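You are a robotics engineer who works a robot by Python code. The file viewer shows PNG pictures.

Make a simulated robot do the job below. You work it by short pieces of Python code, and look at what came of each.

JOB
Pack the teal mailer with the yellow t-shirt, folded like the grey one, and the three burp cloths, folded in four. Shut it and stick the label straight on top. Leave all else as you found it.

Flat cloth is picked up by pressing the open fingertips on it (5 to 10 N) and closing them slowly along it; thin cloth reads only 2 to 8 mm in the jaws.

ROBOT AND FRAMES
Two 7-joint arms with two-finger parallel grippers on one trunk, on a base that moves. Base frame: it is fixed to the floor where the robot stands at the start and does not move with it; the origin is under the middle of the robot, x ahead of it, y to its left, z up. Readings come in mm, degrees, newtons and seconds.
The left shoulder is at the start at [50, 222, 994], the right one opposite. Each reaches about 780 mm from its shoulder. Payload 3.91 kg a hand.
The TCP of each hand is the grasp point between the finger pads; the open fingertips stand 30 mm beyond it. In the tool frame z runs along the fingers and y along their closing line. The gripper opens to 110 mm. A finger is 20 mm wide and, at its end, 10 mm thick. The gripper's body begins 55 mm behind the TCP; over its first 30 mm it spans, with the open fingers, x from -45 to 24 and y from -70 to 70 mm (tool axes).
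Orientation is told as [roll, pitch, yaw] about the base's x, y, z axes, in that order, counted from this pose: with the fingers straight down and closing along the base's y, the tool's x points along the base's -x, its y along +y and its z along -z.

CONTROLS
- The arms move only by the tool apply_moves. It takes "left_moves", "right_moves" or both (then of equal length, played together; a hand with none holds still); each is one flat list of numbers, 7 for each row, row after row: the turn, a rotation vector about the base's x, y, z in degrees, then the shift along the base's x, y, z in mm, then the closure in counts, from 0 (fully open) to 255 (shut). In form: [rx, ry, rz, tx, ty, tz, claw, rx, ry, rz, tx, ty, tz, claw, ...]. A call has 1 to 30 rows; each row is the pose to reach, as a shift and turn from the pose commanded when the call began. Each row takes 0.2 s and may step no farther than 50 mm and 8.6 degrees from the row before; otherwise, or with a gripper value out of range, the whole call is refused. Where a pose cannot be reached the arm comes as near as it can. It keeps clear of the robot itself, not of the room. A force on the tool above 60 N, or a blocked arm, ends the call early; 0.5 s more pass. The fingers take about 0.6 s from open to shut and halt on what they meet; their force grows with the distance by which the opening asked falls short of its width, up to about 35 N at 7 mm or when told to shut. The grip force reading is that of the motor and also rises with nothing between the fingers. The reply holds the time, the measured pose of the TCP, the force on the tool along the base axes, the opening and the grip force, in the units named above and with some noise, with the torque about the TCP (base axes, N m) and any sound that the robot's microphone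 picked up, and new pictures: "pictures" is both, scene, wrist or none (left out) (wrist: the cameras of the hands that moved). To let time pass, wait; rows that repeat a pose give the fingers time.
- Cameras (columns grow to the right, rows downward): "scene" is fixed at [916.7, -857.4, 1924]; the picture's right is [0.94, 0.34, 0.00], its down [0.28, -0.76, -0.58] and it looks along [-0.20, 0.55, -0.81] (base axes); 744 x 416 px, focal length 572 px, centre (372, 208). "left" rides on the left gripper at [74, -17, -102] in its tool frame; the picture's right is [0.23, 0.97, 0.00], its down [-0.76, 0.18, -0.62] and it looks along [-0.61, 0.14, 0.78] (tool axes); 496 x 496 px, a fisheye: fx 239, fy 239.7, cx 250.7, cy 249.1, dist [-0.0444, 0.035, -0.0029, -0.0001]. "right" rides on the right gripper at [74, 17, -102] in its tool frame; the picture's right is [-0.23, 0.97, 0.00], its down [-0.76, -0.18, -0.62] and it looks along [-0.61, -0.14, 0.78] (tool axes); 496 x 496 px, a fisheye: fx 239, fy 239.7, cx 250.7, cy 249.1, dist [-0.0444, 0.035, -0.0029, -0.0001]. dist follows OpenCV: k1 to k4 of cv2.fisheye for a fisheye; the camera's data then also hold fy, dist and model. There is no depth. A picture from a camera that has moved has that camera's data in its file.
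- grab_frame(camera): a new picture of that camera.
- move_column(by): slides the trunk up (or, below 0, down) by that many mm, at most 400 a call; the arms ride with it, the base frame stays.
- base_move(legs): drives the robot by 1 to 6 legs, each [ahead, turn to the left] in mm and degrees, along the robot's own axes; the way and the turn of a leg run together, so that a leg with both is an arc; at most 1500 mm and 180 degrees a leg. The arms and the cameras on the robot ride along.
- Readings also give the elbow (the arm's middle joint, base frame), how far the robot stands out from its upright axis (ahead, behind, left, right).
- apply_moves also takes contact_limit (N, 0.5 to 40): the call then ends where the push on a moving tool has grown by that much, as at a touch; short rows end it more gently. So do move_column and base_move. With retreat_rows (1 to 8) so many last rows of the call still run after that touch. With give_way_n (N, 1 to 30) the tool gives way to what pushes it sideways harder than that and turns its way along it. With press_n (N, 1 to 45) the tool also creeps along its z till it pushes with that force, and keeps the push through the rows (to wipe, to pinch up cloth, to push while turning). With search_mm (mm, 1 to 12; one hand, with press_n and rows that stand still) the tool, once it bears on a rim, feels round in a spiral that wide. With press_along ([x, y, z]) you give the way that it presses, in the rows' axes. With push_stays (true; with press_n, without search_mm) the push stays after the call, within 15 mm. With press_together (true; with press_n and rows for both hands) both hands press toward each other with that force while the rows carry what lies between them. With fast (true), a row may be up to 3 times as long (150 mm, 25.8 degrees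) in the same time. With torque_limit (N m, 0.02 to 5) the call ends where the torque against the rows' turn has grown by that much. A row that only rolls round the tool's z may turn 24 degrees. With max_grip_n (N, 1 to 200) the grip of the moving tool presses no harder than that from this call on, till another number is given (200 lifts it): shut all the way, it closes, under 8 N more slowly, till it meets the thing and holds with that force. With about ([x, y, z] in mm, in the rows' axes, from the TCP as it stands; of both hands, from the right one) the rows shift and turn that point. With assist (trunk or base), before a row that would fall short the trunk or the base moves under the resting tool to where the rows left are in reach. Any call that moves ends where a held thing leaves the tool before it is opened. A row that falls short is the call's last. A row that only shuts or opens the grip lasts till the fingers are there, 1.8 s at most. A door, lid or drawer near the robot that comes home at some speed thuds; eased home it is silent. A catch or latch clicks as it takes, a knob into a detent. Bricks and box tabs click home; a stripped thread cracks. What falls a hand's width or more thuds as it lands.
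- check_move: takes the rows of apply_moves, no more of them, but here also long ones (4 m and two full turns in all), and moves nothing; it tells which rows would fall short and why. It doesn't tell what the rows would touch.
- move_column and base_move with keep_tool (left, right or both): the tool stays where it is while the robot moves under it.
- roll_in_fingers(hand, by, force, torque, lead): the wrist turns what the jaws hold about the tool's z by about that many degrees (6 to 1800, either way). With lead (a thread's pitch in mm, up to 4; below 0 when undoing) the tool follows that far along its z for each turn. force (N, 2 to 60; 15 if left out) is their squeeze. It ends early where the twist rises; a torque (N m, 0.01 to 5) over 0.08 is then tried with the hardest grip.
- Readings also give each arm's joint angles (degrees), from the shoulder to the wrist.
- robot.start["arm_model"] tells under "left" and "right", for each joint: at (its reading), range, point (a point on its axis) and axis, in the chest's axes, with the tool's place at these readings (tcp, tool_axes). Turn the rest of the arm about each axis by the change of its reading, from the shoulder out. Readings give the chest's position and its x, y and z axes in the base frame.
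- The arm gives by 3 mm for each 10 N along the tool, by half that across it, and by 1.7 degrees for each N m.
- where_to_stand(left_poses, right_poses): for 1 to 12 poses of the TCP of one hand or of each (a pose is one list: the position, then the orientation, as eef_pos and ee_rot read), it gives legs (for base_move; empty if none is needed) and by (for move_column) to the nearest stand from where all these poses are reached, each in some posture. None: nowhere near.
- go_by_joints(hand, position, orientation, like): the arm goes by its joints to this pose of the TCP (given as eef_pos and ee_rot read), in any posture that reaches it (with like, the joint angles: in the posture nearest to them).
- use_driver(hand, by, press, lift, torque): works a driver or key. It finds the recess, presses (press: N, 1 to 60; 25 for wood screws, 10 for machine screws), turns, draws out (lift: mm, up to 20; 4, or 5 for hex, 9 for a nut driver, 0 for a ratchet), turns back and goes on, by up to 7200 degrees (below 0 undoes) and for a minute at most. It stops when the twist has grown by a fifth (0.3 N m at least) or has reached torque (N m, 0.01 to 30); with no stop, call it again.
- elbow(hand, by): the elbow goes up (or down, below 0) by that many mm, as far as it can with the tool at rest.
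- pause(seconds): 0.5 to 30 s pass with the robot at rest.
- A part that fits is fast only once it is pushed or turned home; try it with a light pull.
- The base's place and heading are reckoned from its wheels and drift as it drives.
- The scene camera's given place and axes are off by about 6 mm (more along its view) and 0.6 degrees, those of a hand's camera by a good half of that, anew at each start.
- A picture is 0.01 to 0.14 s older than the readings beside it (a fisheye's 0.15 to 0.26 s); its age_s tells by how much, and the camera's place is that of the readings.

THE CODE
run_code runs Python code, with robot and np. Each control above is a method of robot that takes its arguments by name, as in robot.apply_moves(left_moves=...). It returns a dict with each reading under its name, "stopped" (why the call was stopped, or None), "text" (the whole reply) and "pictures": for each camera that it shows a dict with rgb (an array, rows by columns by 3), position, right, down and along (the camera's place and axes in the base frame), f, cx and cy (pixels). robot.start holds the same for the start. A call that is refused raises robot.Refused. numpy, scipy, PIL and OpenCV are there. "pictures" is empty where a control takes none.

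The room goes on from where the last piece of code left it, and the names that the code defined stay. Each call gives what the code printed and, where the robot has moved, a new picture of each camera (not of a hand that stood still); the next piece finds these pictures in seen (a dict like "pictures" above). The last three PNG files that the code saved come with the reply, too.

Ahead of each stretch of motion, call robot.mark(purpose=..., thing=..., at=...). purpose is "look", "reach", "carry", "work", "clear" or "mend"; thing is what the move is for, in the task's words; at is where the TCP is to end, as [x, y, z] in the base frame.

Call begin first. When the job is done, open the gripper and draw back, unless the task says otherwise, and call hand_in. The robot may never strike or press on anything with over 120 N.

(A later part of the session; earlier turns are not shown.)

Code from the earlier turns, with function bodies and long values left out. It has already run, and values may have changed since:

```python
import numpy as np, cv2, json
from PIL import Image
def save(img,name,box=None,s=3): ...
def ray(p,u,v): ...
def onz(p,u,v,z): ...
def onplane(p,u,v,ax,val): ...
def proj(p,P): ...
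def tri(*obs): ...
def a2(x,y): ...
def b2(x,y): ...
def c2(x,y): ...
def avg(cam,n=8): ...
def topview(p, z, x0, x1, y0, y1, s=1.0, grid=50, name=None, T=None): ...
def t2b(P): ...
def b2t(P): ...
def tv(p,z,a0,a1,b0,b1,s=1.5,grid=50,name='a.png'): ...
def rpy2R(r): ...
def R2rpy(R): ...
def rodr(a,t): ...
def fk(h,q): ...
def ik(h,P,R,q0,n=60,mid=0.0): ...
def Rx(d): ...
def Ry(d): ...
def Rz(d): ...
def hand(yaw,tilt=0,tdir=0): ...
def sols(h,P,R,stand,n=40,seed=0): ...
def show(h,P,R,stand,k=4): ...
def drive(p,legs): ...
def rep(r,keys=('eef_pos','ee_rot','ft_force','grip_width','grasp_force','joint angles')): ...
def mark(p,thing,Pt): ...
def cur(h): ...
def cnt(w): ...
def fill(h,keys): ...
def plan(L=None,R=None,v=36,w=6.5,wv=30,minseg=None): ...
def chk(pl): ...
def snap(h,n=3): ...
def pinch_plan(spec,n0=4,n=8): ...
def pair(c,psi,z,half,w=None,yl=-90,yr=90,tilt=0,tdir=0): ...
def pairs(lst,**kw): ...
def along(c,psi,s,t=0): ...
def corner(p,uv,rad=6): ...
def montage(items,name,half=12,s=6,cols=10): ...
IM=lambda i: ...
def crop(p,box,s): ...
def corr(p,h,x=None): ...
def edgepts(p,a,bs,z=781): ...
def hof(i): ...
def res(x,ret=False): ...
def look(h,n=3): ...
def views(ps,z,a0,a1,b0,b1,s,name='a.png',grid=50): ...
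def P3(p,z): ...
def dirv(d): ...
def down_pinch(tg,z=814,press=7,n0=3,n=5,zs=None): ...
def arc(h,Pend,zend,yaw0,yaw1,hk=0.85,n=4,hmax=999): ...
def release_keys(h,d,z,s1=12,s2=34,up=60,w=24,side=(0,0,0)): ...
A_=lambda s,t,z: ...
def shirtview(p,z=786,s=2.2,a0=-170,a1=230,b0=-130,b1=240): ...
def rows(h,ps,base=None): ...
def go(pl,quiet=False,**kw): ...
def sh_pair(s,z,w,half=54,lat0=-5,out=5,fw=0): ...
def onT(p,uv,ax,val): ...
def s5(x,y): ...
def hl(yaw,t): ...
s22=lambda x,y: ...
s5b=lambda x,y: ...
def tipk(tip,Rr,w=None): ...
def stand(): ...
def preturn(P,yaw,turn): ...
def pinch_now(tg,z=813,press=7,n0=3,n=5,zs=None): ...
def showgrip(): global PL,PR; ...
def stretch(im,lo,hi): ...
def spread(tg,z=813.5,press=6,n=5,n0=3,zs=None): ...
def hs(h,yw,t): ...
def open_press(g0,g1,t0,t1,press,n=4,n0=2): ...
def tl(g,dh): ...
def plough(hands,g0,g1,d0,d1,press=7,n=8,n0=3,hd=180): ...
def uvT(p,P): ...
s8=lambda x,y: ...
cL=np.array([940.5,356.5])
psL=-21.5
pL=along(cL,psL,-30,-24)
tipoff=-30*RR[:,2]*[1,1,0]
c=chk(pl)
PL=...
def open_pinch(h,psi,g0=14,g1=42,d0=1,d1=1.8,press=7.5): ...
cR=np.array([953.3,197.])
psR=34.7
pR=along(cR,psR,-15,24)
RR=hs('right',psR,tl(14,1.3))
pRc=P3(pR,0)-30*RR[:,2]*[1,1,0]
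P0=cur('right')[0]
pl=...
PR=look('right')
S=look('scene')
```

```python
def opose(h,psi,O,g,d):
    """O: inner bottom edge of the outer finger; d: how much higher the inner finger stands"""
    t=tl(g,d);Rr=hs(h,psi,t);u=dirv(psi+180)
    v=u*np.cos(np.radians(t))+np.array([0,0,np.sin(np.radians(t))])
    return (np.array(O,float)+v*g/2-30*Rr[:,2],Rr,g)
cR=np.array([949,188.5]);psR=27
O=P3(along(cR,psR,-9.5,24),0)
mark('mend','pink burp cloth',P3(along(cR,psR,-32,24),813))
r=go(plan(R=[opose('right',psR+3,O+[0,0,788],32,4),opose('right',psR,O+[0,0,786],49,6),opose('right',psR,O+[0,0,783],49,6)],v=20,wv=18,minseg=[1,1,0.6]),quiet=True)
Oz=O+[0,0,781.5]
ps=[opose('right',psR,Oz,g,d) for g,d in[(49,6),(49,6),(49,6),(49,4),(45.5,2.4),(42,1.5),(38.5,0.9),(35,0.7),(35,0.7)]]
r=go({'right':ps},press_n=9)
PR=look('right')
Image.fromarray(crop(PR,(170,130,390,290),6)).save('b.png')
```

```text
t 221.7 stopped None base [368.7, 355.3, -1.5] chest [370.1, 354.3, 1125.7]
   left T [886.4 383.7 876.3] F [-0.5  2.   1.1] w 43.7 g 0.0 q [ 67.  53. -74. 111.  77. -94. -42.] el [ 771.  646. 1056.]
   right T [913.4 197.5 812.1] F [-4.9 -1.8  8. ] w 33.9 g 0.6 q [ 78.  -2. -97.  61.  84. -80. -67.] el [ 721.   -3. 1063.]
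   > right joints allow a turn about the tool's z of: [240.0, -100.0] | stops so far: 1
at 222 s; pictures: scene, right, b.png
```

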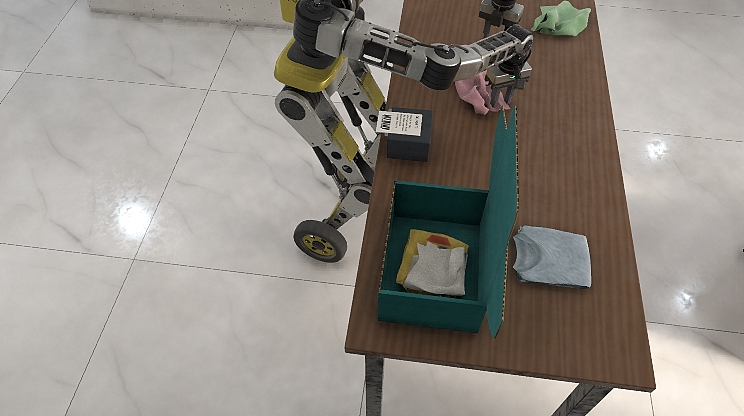

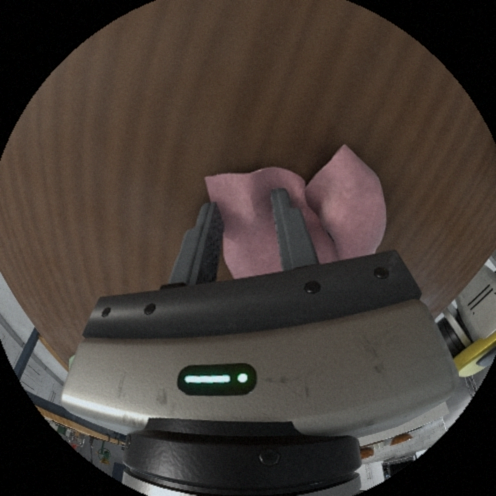

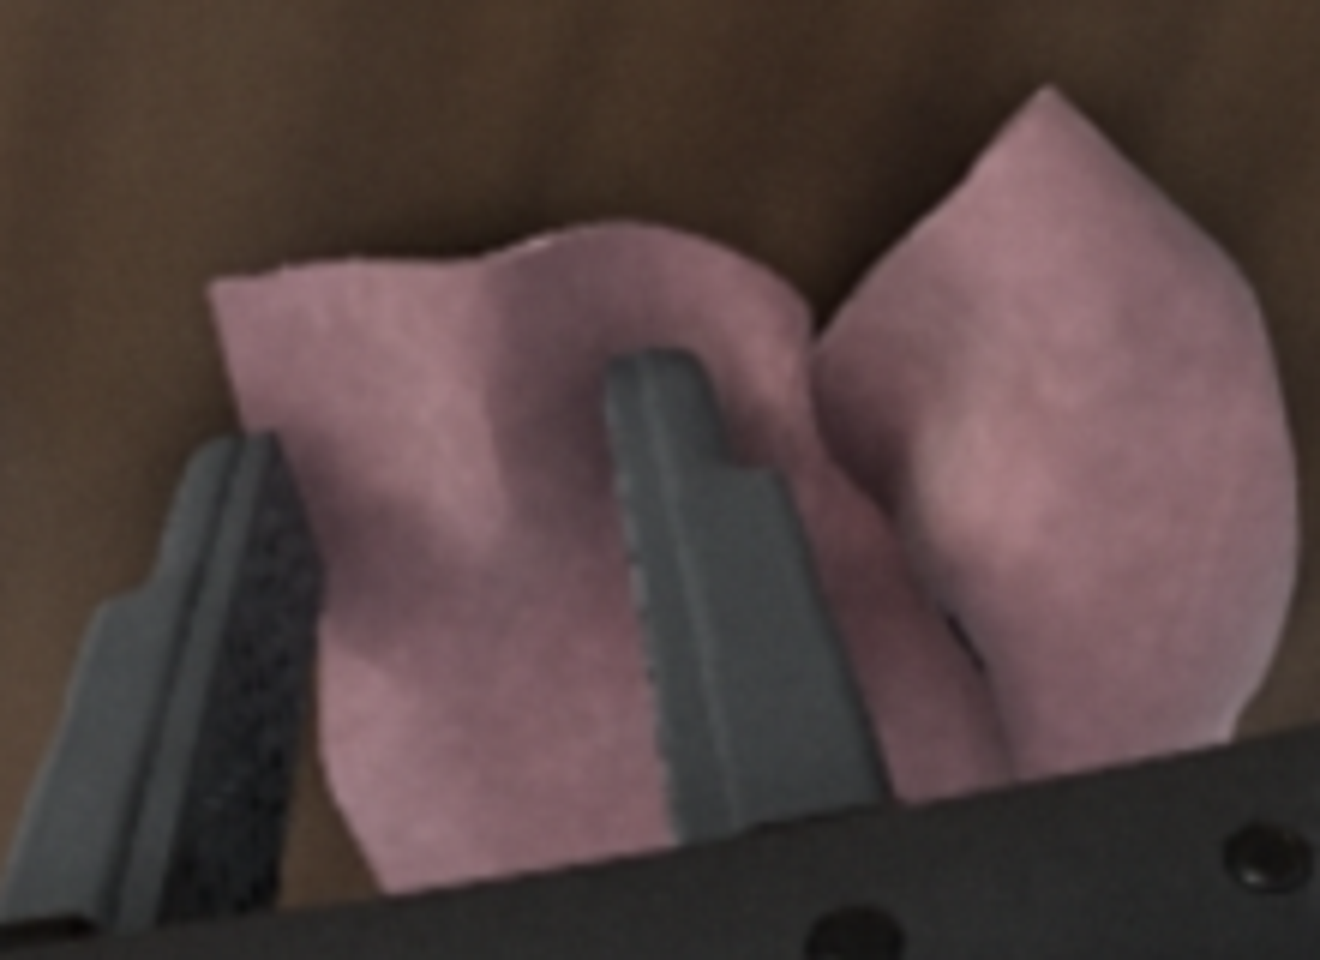

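```python
P,Rr,w=cur('right');Oc=P+30*Rr[:,2]-dirv(psR+180)*35/2+[0,0,-2.5]
ps=[opose('right',psR,Oc,g,d) for g,d in[(35,0.7),(28,0.7),(21,0.6),(14,0.5),(7,0.3),(0,0.15),(0,0.15),(0,0.15)]]
r=go({'right':ps},press_n=8)
showgrip()
Image.fromarray(np.hstack([tv(PL,782,850,990,270,400,5,20,None),tv(PR,782,850,990,140,280,5,20,None)])).save('b.png')
```

```text
t 223.5 stopped None base [368.7, 355.3, -1.5] chest [370.1, 354.2, 1125.7]
   left T [886.3 383.6 876.4] F [0.3 2.1 1.2] w 43.7 g 0.1 q [ 67.  53. -74. 111.  77. -94. -42.] el [ 771.  646. 1056.]
   right T [929.2 205.1 812. ] F [-4.5 -2.7  9. ] w 2.5 g 34.9 q [ 78.  -6. -97.  54.  84. -79. -71.] el [ 723.   16. 1062.]
   > right joints allow a turn about the tool's z of: [240.0, -100.0] | stops so far: 1
at 224 s; pictures: scene, right, a.png, b.png
```

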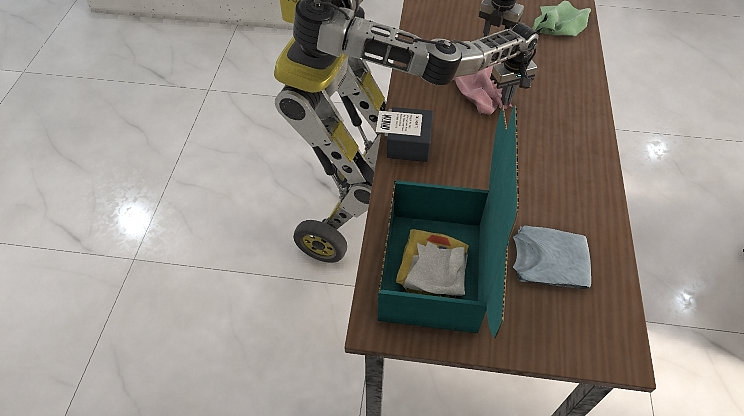

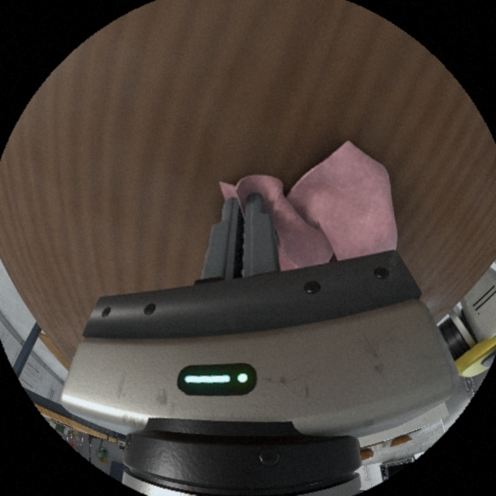

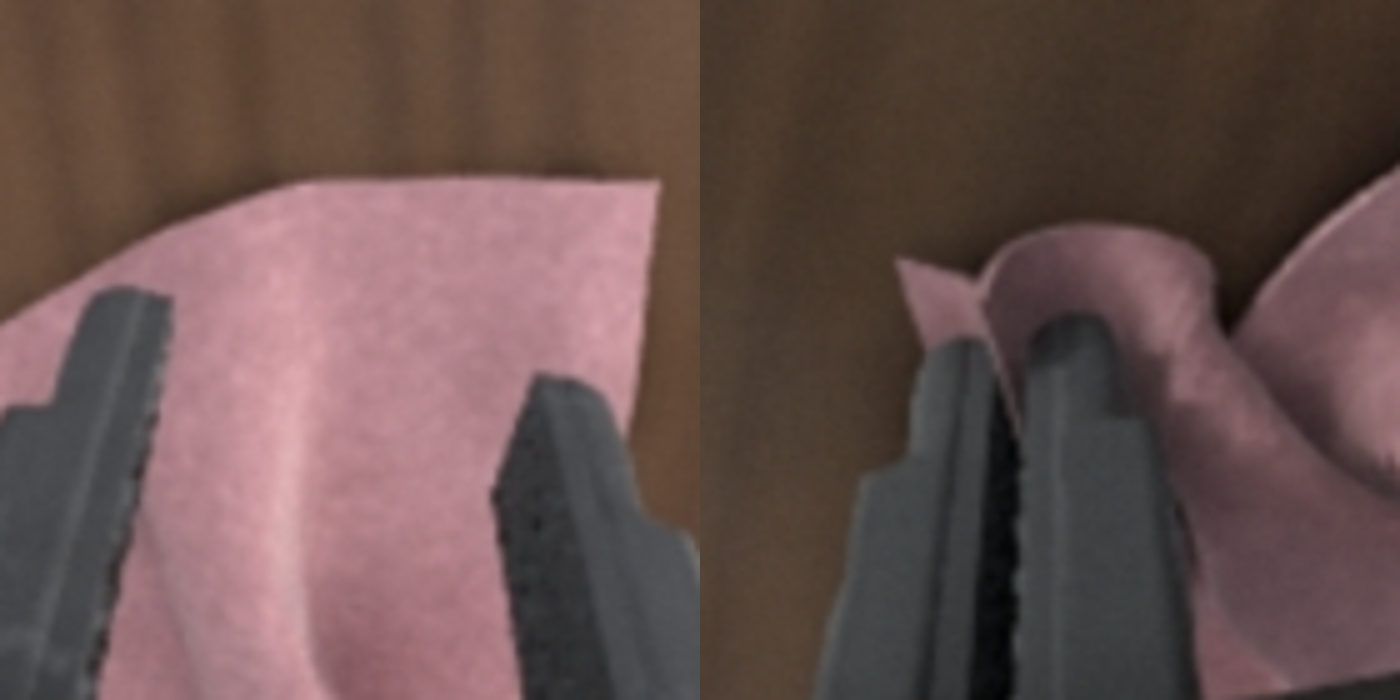

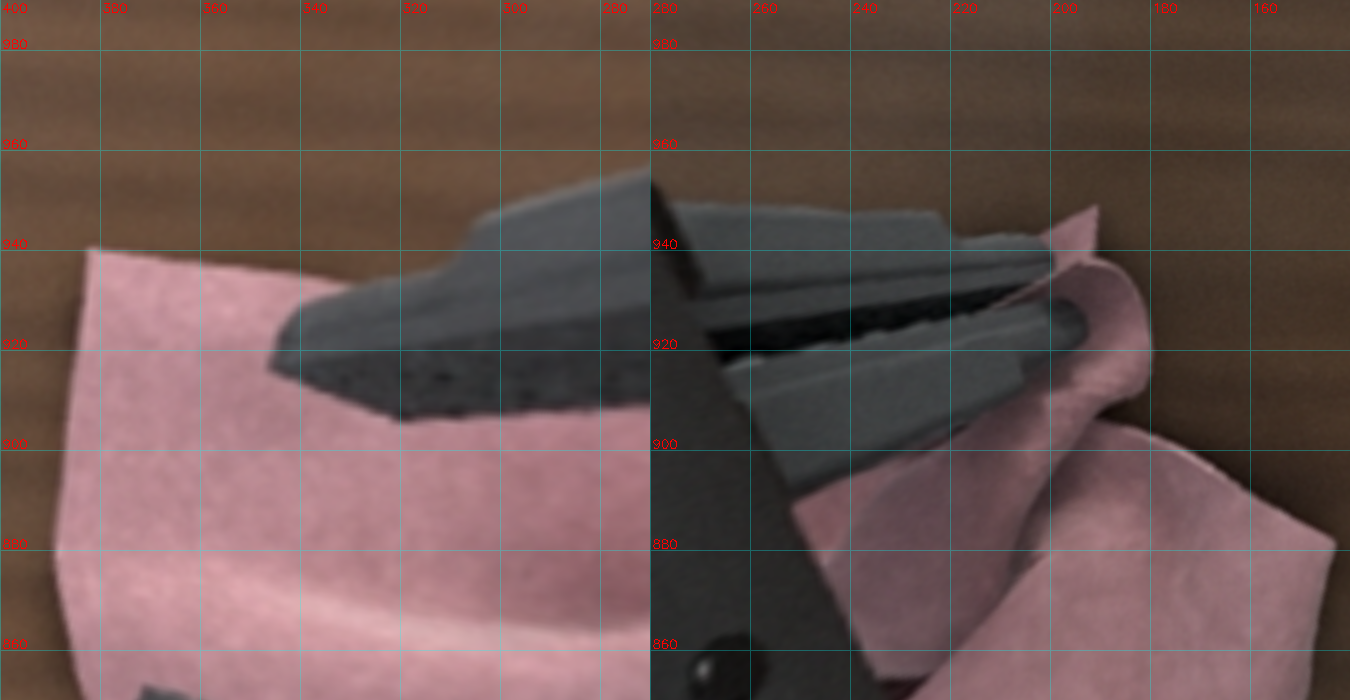

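```python
cL=np.array([940.3,381.5]);psL=-6.5
O=P3(along(cL,psL,-8.5,-24),0)
def corner_rows(h,psi,O,g=47):
    Oz=O+[0,0,781.5]
    return [opose(h,psi,Oz,g*f,d) for f,d in[(1,3),(1,3),(1,3),(.93,1.5),(.86,.6),(.78,.2),(.67,.1),(.52,0),(.35,0),(.17,0),(0,0),(0,0),(0,0)]]
mark('reach','pink burp cloth',O+[0,0,812])
r=go(plan(L=[opose('left',psL-4,O+[-6,8,818],47,2),opose('left',psL,O+[0,0,796],47,3),opose('left',psL,O+[0,0,783],47,3)],v=28,minseg=[1,1,1.2]),quiet=True)
print(cur('left')[0],r['stopped'])
r=go({'left':corner_rows('left',psL,O)},press_n=8)
showgrip()
```

```text
[907.98892855 361.49067157 814.4       ] None
t 227.6 stopped None base [368.7, 355.3, -1.5] chest [369.6, 354.0, 1125.7]
   left T [928.7 357.6 811.5] F [-2.4  2.4  8.8] w 2.5 g 30.8 q [ 62.  44. -75.  96.  70. -87. -33.] el [ 785.  607. 1024.]
   right T [929.1 205.1 812. ] F [-3.8 -1.8  7.2] w 2.5 g 35.1 q [ 78.  -6. -97.  54.  84. -79. -71.] el [ 723.   16. 1062.]
   > left joints allow a turn about the tool's z of: [140.0, -220.0] | stops so far: 1
at 228 s; pictures: scene, left, a.png
```

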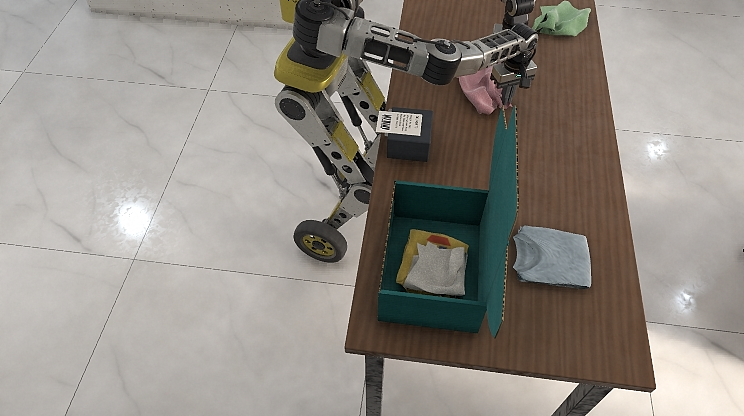

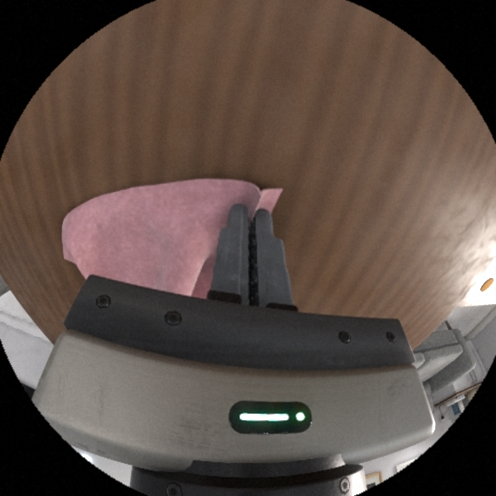

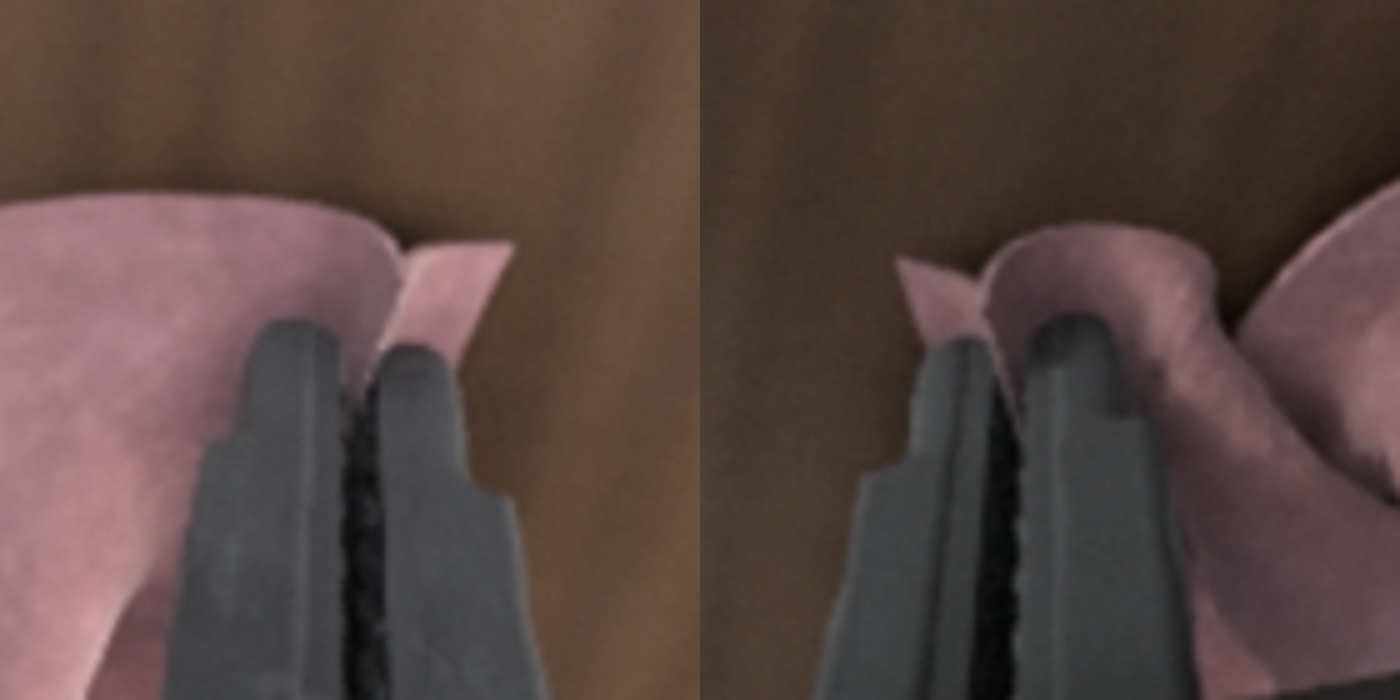

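```python
bc=258
pl=plan(L=[((929,358,835),hand(-95),0),((928,356,900),hand(-92),0),((930,354,975),hand(-90),0),((932,bc+96,1030),hand(-90),0)],
        R=[((929,202,835),hand(112),0),((928,184,900),hand(98),0),((930,168,975),hand(91),0),((932,bc-96,1030),hand(90),0)],v=36,w=6)
c=chk(pl)
if c.get('every row is in reach') is not None:
    mark('work','pink burp cloth',(932,bc-96,1030))
    r=go(pl)
    S=look('scene');PL=look('left');PR=look('right')
    save(S['rgb'],'a.png',box=(430,0,600,130),s=7)
```

```text
check 8 rows: every row is in reach
t 229.7 stopped None base [368.7, 355.3, -1.5] chest [370.8, 354.4, 1124.4]
   left T [ 931.9  354.6 1030.3] F [-1.2  1.3  0.5] w 2.5 g 31.0 q [  94.   44.  -78.   97.   95. -105.  -23.] el [ 807.  603. 1146.]
   right T [ 931.9  162.9 1030.2] F [-3.2 -0.2  0.9] w 2.5 g 34.9 q [ 99.   3. -85.  62.  95. -99. -44.] el [ 720.  -28. 1172.]
   > left joints allow a turn about the tool's z of: [150.0, -190.0] | right joints allow a turn about the tool's z of: [220.0, -120.0] | stops so far: 1
at 234 s; pictures: scene, right, left, a.png
```

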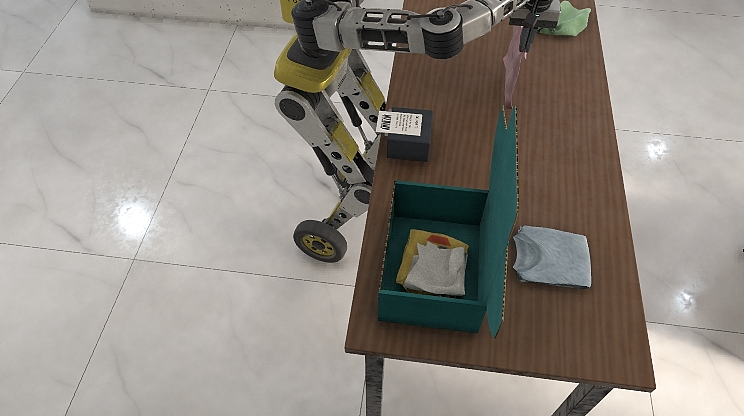

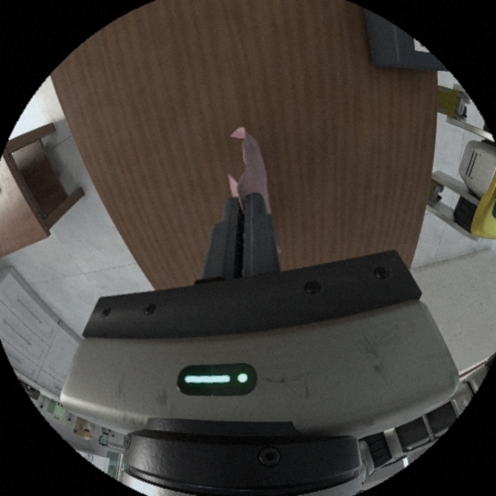

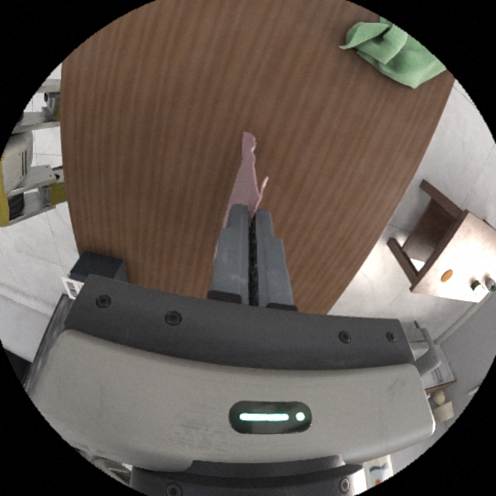

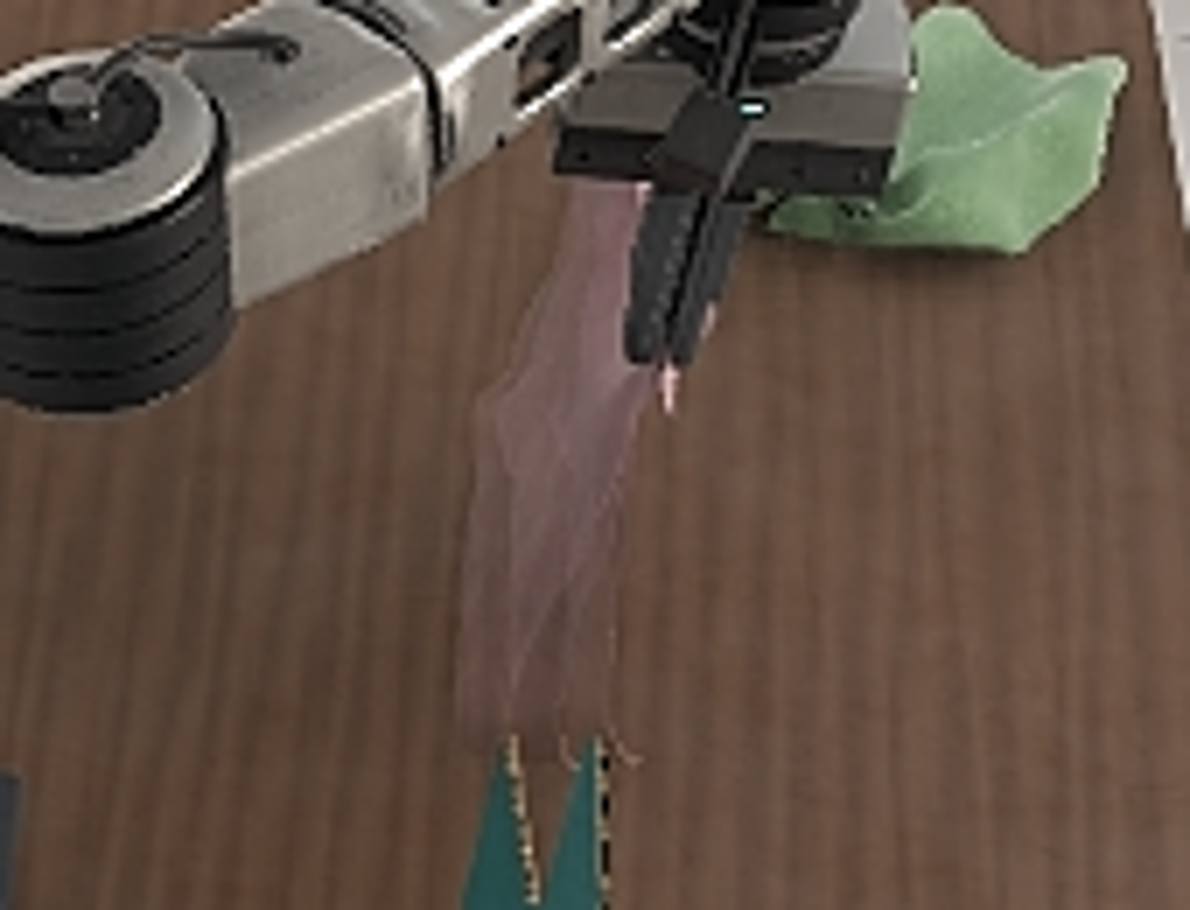

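```python
Image.fromarray(np.hstack([crop(PL,(200,115,300,235),8),crop(PR,(195,110,295,230),8)])).save('a.png')
Image.fromarray(stretch(crop(S,(485,20,545,120),12),40,170)).save('b.png')
for uv in [(230,135),(241,127),(245,135),(245,138),(230,175)]:
    print(uv,onT(PR,uv,2,781),onT(PR,uv,1,138))
for uv in [(245,132),(254,135),(268,177)]:
    print(uv,onT(PL,uv,2,781),onT(PL,uv,1,378))
```

```text
(230, 135) [957.3 153.8 781. ] [946.2 138.  868.9]
(241, 127) [938.6 145.6 781. ] [935.1 138.  829.5]
(245, 135) [935.9 159.1 781. ] [928.8 138.  889.5]
(245, 138) [937.  163.7 781. ] [928.5 138.  904.9]
(230, 175) [973.9 217.2 781. ] [ 935.8  138.  1001.8]
(245, 132) [924.6 368.2 781. ] [923.  378.  836.1]
(254, 135) [938.1 366.8 781. ] [933.9 378.  843. ]
(268, 177) [975. 307. 781.] [939.9 378.  981.3]
at 234 s; pictures: a.png, b.png
```

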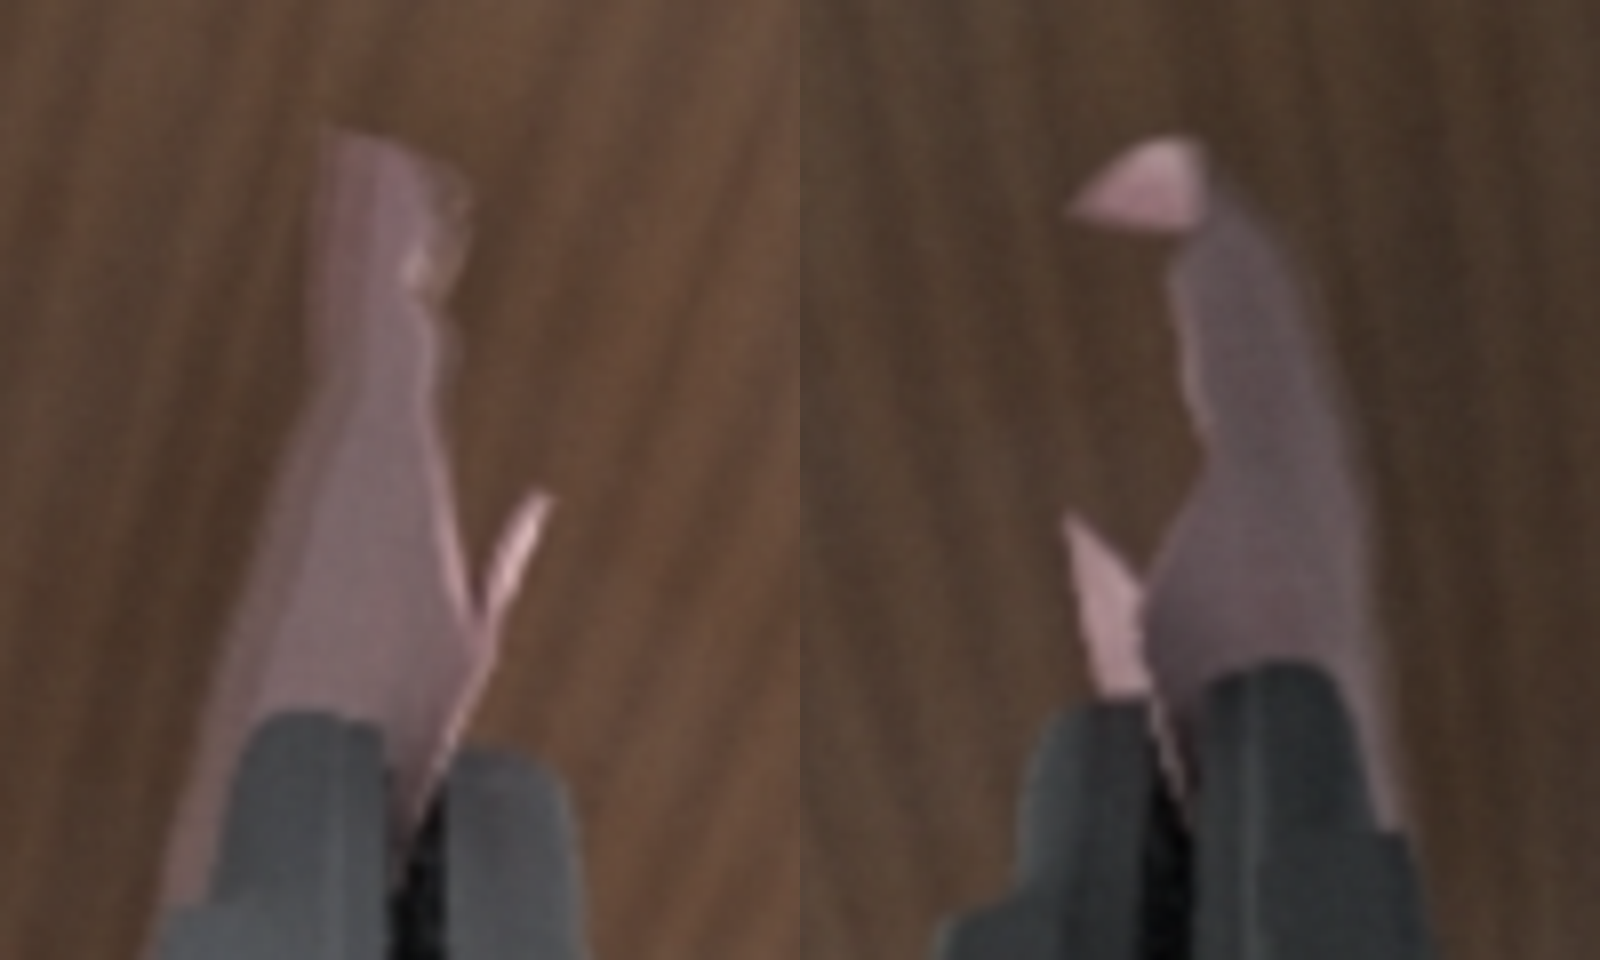

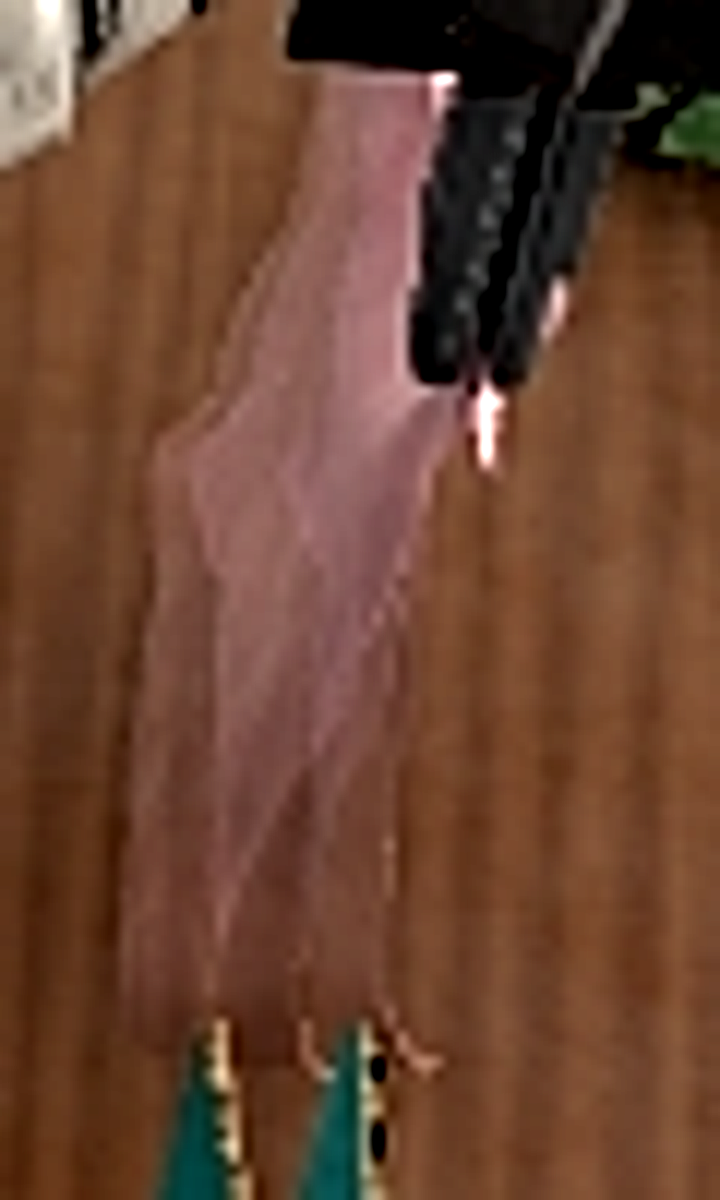

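```python
ks=[(912,1010),(872,968),(825,922),(792,897)]
pl=plan(L=[((a,bc+96,z),hand(-90),0) for a,z in ks],R=[((a,bc-96,z),hand(90),0) for a,z in ks],v=26)
c=chk(pl)
if c.get('every row is in reach') is not None:
    mark('work','pink burp cloth',(792,bc-96,897))
    r=go(pl)
    S=look('scene');PL=look('left');PR=look('right')
    views([S,PL,PR],782,740,980,100,420,2,'a.png',20)
```

```text
check 9 rows: every row is in reach
t 237.7 stopped None base [368.7, 355.3, -1.5] chest [370.7, 354.4, 1124.6]
   left T [792.7 354.2 897. ] F [-0.2  2.1  1.4] w 2.5 g 31.0 q [ 79.  53. -86. 131.  82. -90.   2.] el [ 782.  643. 1088.]
   right T [792.1 161.5 896.9] F [-3.1 -0.3  1.3] w 2.5 g 34.9 q [ 86.  20. -92. 107.  85. -87. -16.] el [ 691. -109. 1102.]
   > left joints allow a turn about the tool's z of: [170.0, -170.0] | right joints allow a turn about the tool's z of: [190.0, -150.0] | stops so far: 1
at 238 s; pictures: scene, right, left, a.png
```

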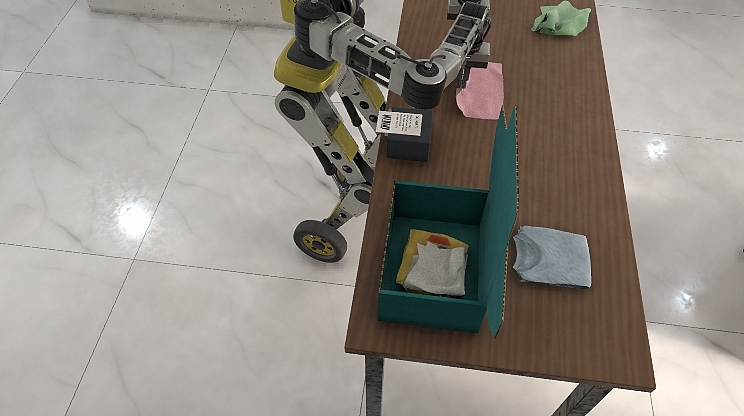

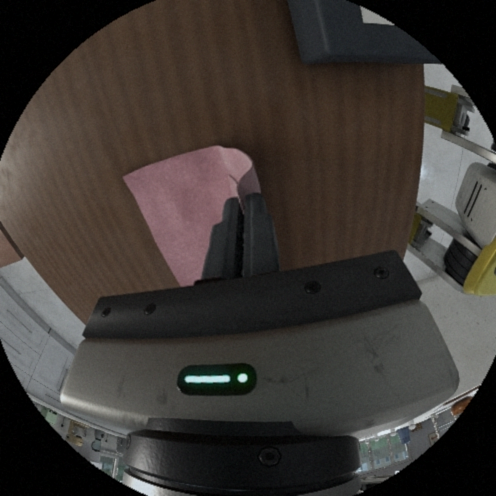

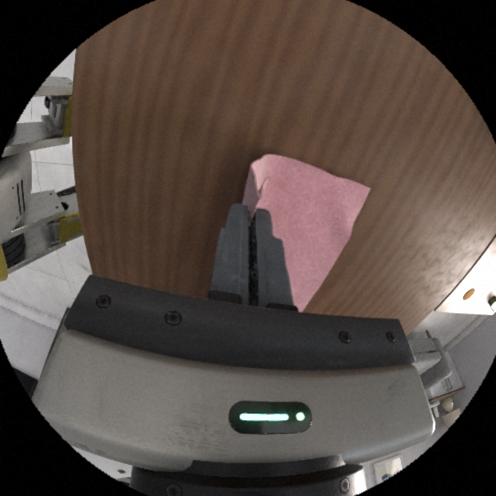

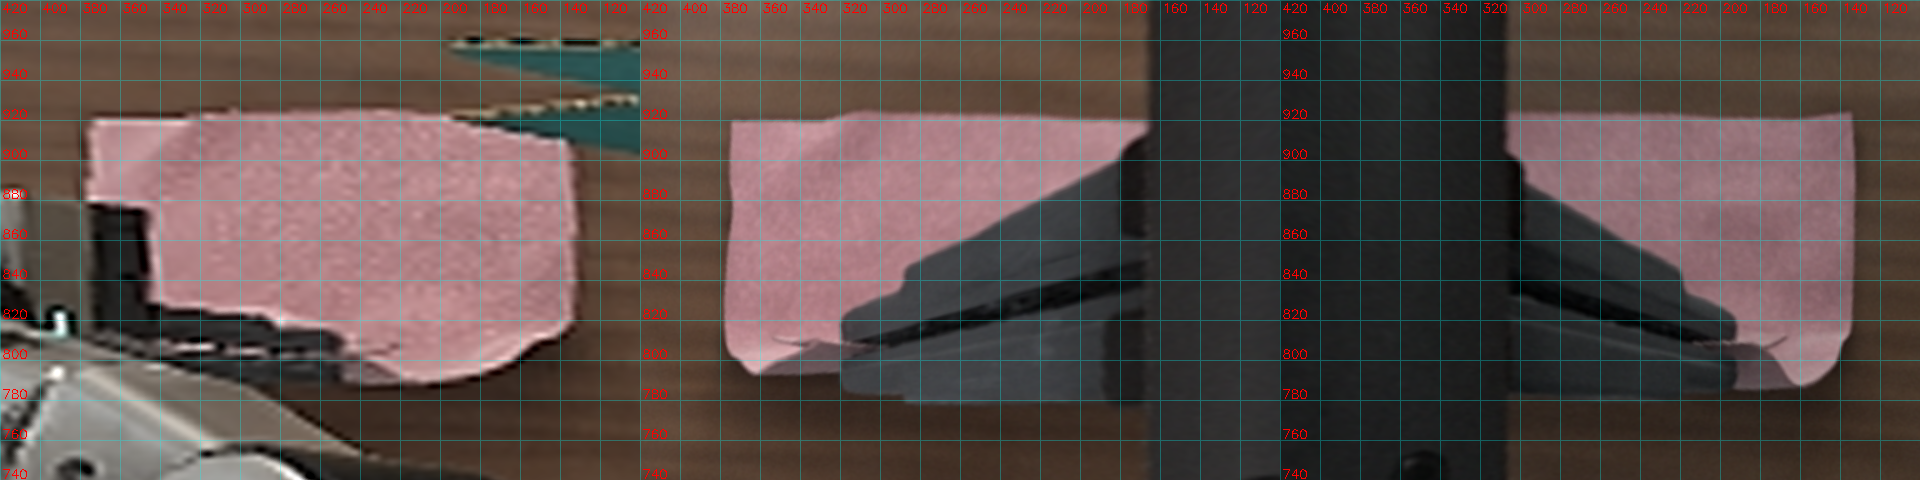

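```python
bc=255
ks=[(815,892),(840,874),(858,846),(866,818)]
pl=plan(L=[((a,bc+96,z),hand(-90),0) for a,z in ks],R=[((a,bc-96,z),hand(90),0) for a,z in ks],v=20)
mark('work','pink burp cloth',(866,bc-96,818))
r=go(pl)
S=look('scene');PL=look('left');PR=look('right')
views([S,PL,PR],784,740,980,100,420,2,'a.png',20)
save(S['rgb'],'b.png',box=(440,40,530,130),s=9)
```

```text
t 239.8 stopped None base [368.7, 355.3, -1.5] chest [370.8, 354.4, 1124.0]
   left T [865.6 351.5 817.5] F [0.5 1.3 0.8] w 2.5 g 31.6 q [ 71.  49. -90. 111.  73. -81. -13.] el [ 785.  626. 1055.]
   right T [866.8 159.4 818.4] F [-3.7  1.6  2.4] w 2.5 g 35.5 q [ 79.  12. -97.  83.  80. -80. -31.] el [ 704.  -71. 1065.]
   > left joints allow a turn about the tool's z of: [160.0, -190.0] | right joints allow a turn about the tool's z of: [230.0, -140.0] | stops so far: 1
at 240 s; pictures: scene, right, left, a.png, b.png
```

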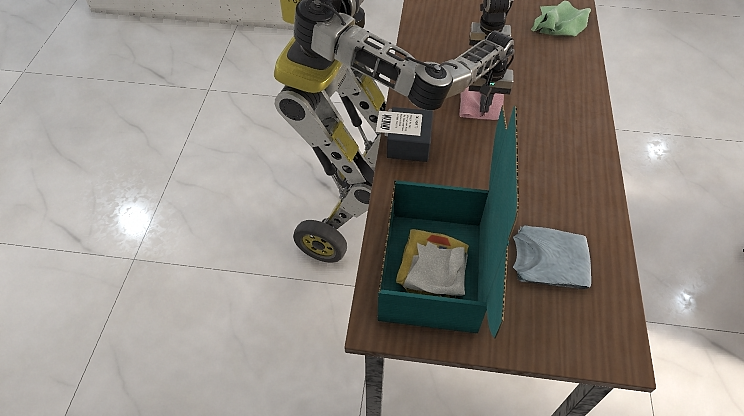

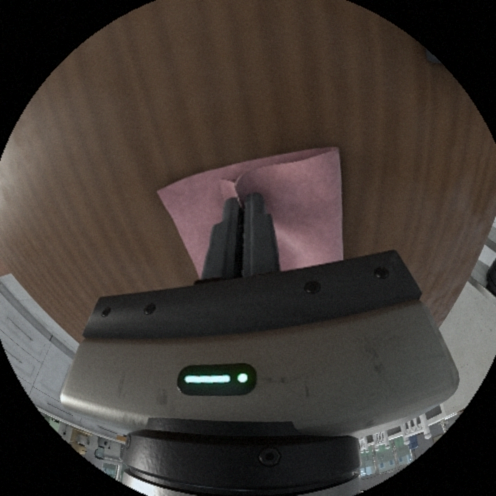

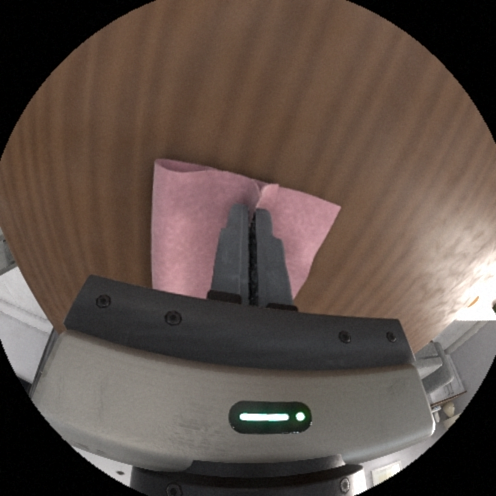

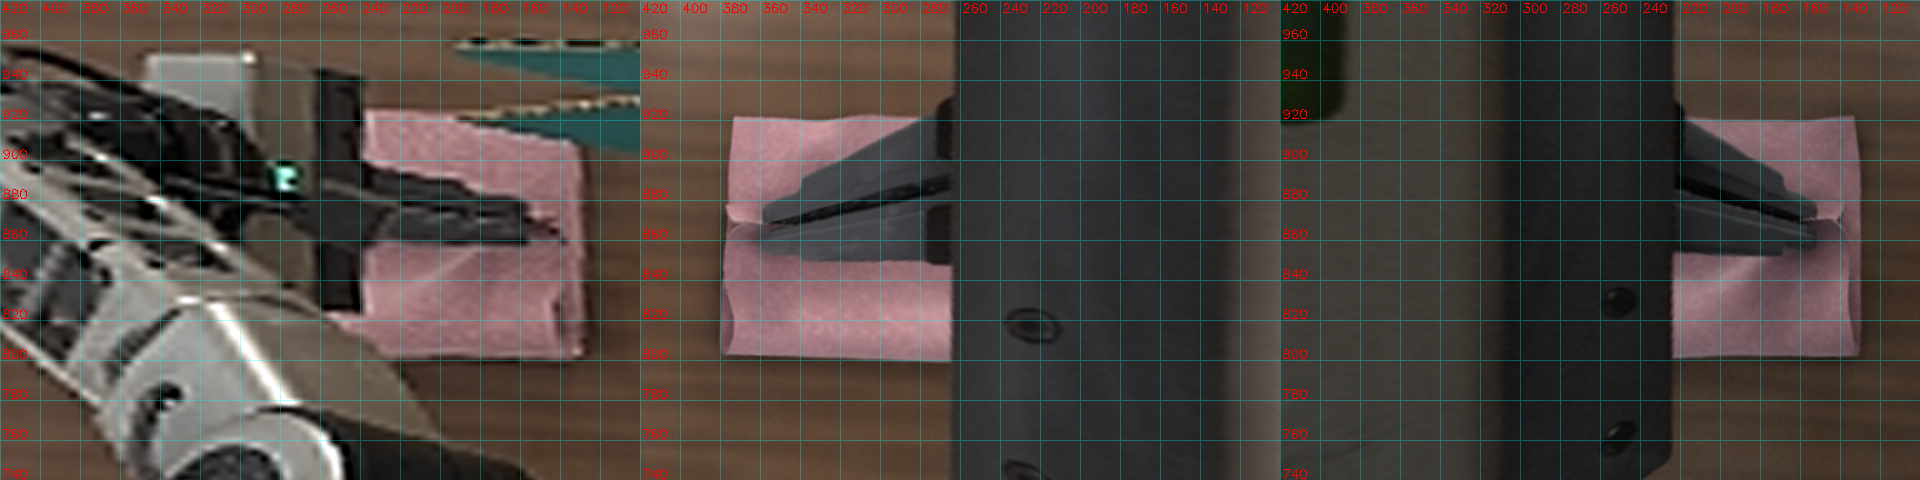

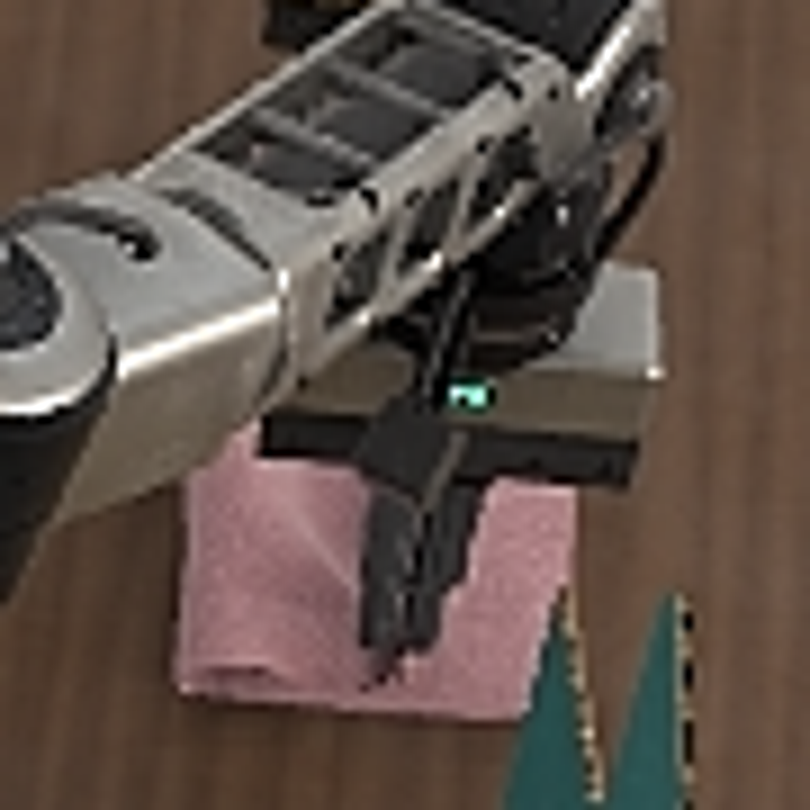

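```python
mark('clear','pink burp cloth',(868,215,872))
def K(h,a,b,z,w,yaw=0): return ((a,b,z),hand((-90 if h=='left' else 90)+yaw),w)
pl={'left':[],'right':[]}
seq=[(866,814.5,0),(866,812.6,0),(866,812.5,0)]+[(866+g/2-1.2,812.5,g) for g in(8,17,26,35,44,51)]+[(890.5,813,51)]
for a,z,w in seq:
    pl['left'].append((np.array([a,351,z]),hand(-90),w));pl['right'].append((np.array([a,159,z]),hand(90),w))
r=go(pl,quiet=True); rep(r)
PL=look('left');PR=look('right')
views([PL,PR],784,740,980,100,420,2,'a.png',20)
```

```text
t 242.0 stopped None base [368.7, 355.3, -1.5] chest [370.7, 354.4, 1123.9]
   left T [891.  350.1 813.3] F [-0.6  1.3  0.5] w 50.7 g 0.0 q [ 71.  46. -89. 105.  74. -81. -17.] el [ 791.  615. 1054.]
   right T [890.1 158.9 812.9] F [-3.2 -0.8  2.6] w 50.7 g 0.0 q [ 78.   9. -97.  75.  81. -79. -36.] el [ 708.  -57. 1061.]
   > left joints allow a turn about the tool's z of: [150.0, -190.0] | right joints allow a turn about the tool's z of: [210.0, -130.0] | stops so far: 1
at 242 s; pictures: scene, right, left, a.png
```

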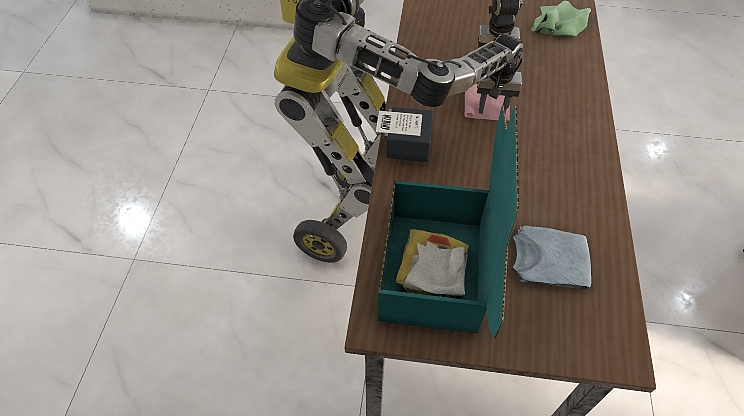

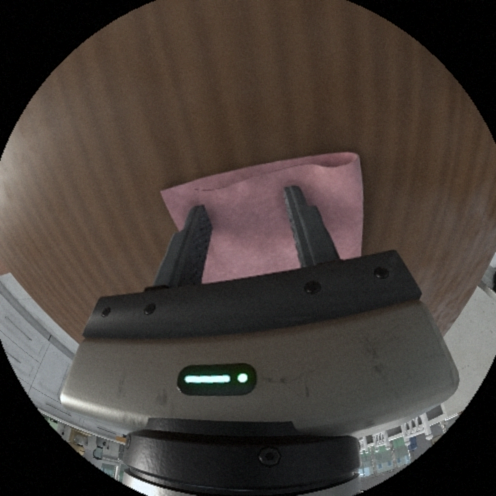

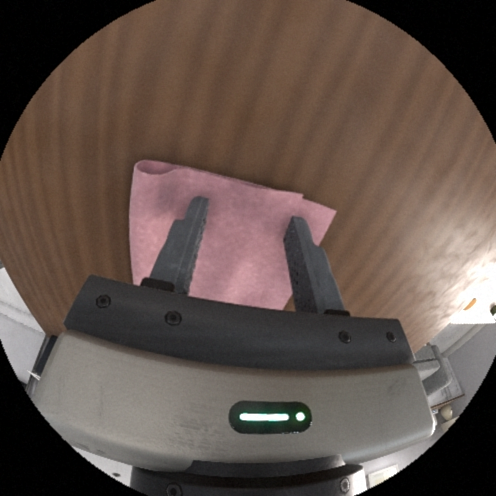

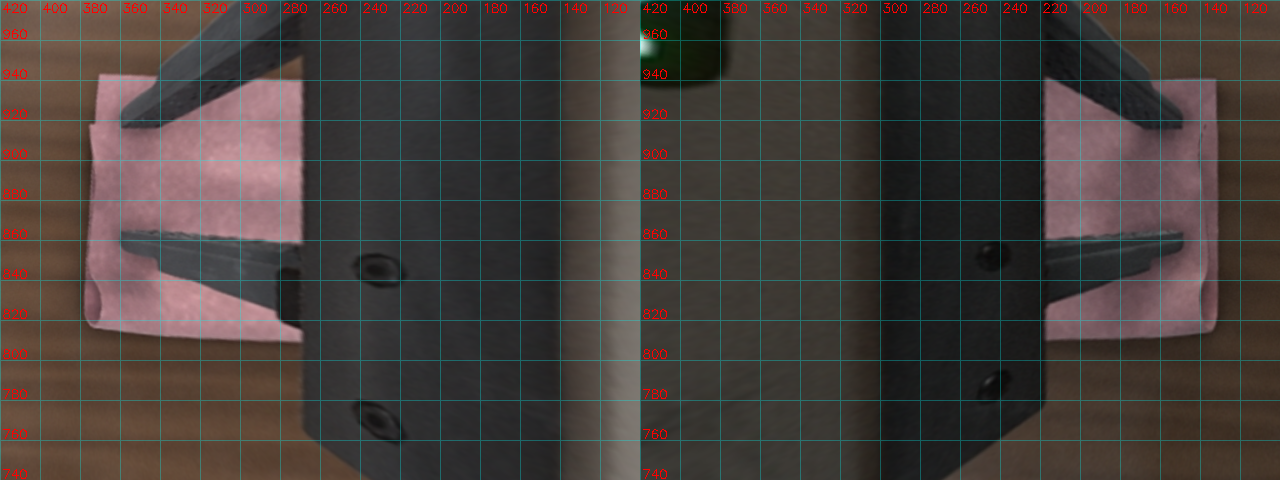

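```python
print(cur('left')[0],cur('right')[0])
mark('work','pink burp cloth',(911,159,814))
pl={'left':[],'right':[]}
for a,z in[(890.5,813.9),(895,813.9),(901,813.9),(907,813.9),(911,813.9)]:
    pl['left'].append((np.array([a,350.5,z]),hand(-90),51));pl['right'].append((np.array([a,159,z]),hand(90),51))
r=go(pl)
PL=look('left');PR=look('right')
views([PL,PR],784,780,1000,100,420,2.8,'a.png',20)
```

```text
[891.03179318 350.0755255  813.3       ] [890.12417503 158.88223003 812.9       ]
t 243.3 stopped None base [368.7, 355.3, -1.5] chest [370.8, 354.4, 1125.1]
   left T [910.8 350.8 814.4] F [-0.1  2.6 -0.6] w 50.7 g 0.1 q [ 72.  46. -90. 100.  75. -80. -20.] el [ 795.  611. 1058.]
   right T [911.3 159.2 814. ] F [-4.2 -0.3  1. ] w 51.0 g 0.1 q [ 78.   6. -96.  68.  81. -79. -41.] el [ 712.  -43. 1061.]
   > left joints allow a turn about the tool's z of: [150.0, -210.0] | right joints allow a turn about the tool's z of: [250.0, -130.0] | stops so far: 1
at 243 s; pictures: scene, right, left, a.png
```

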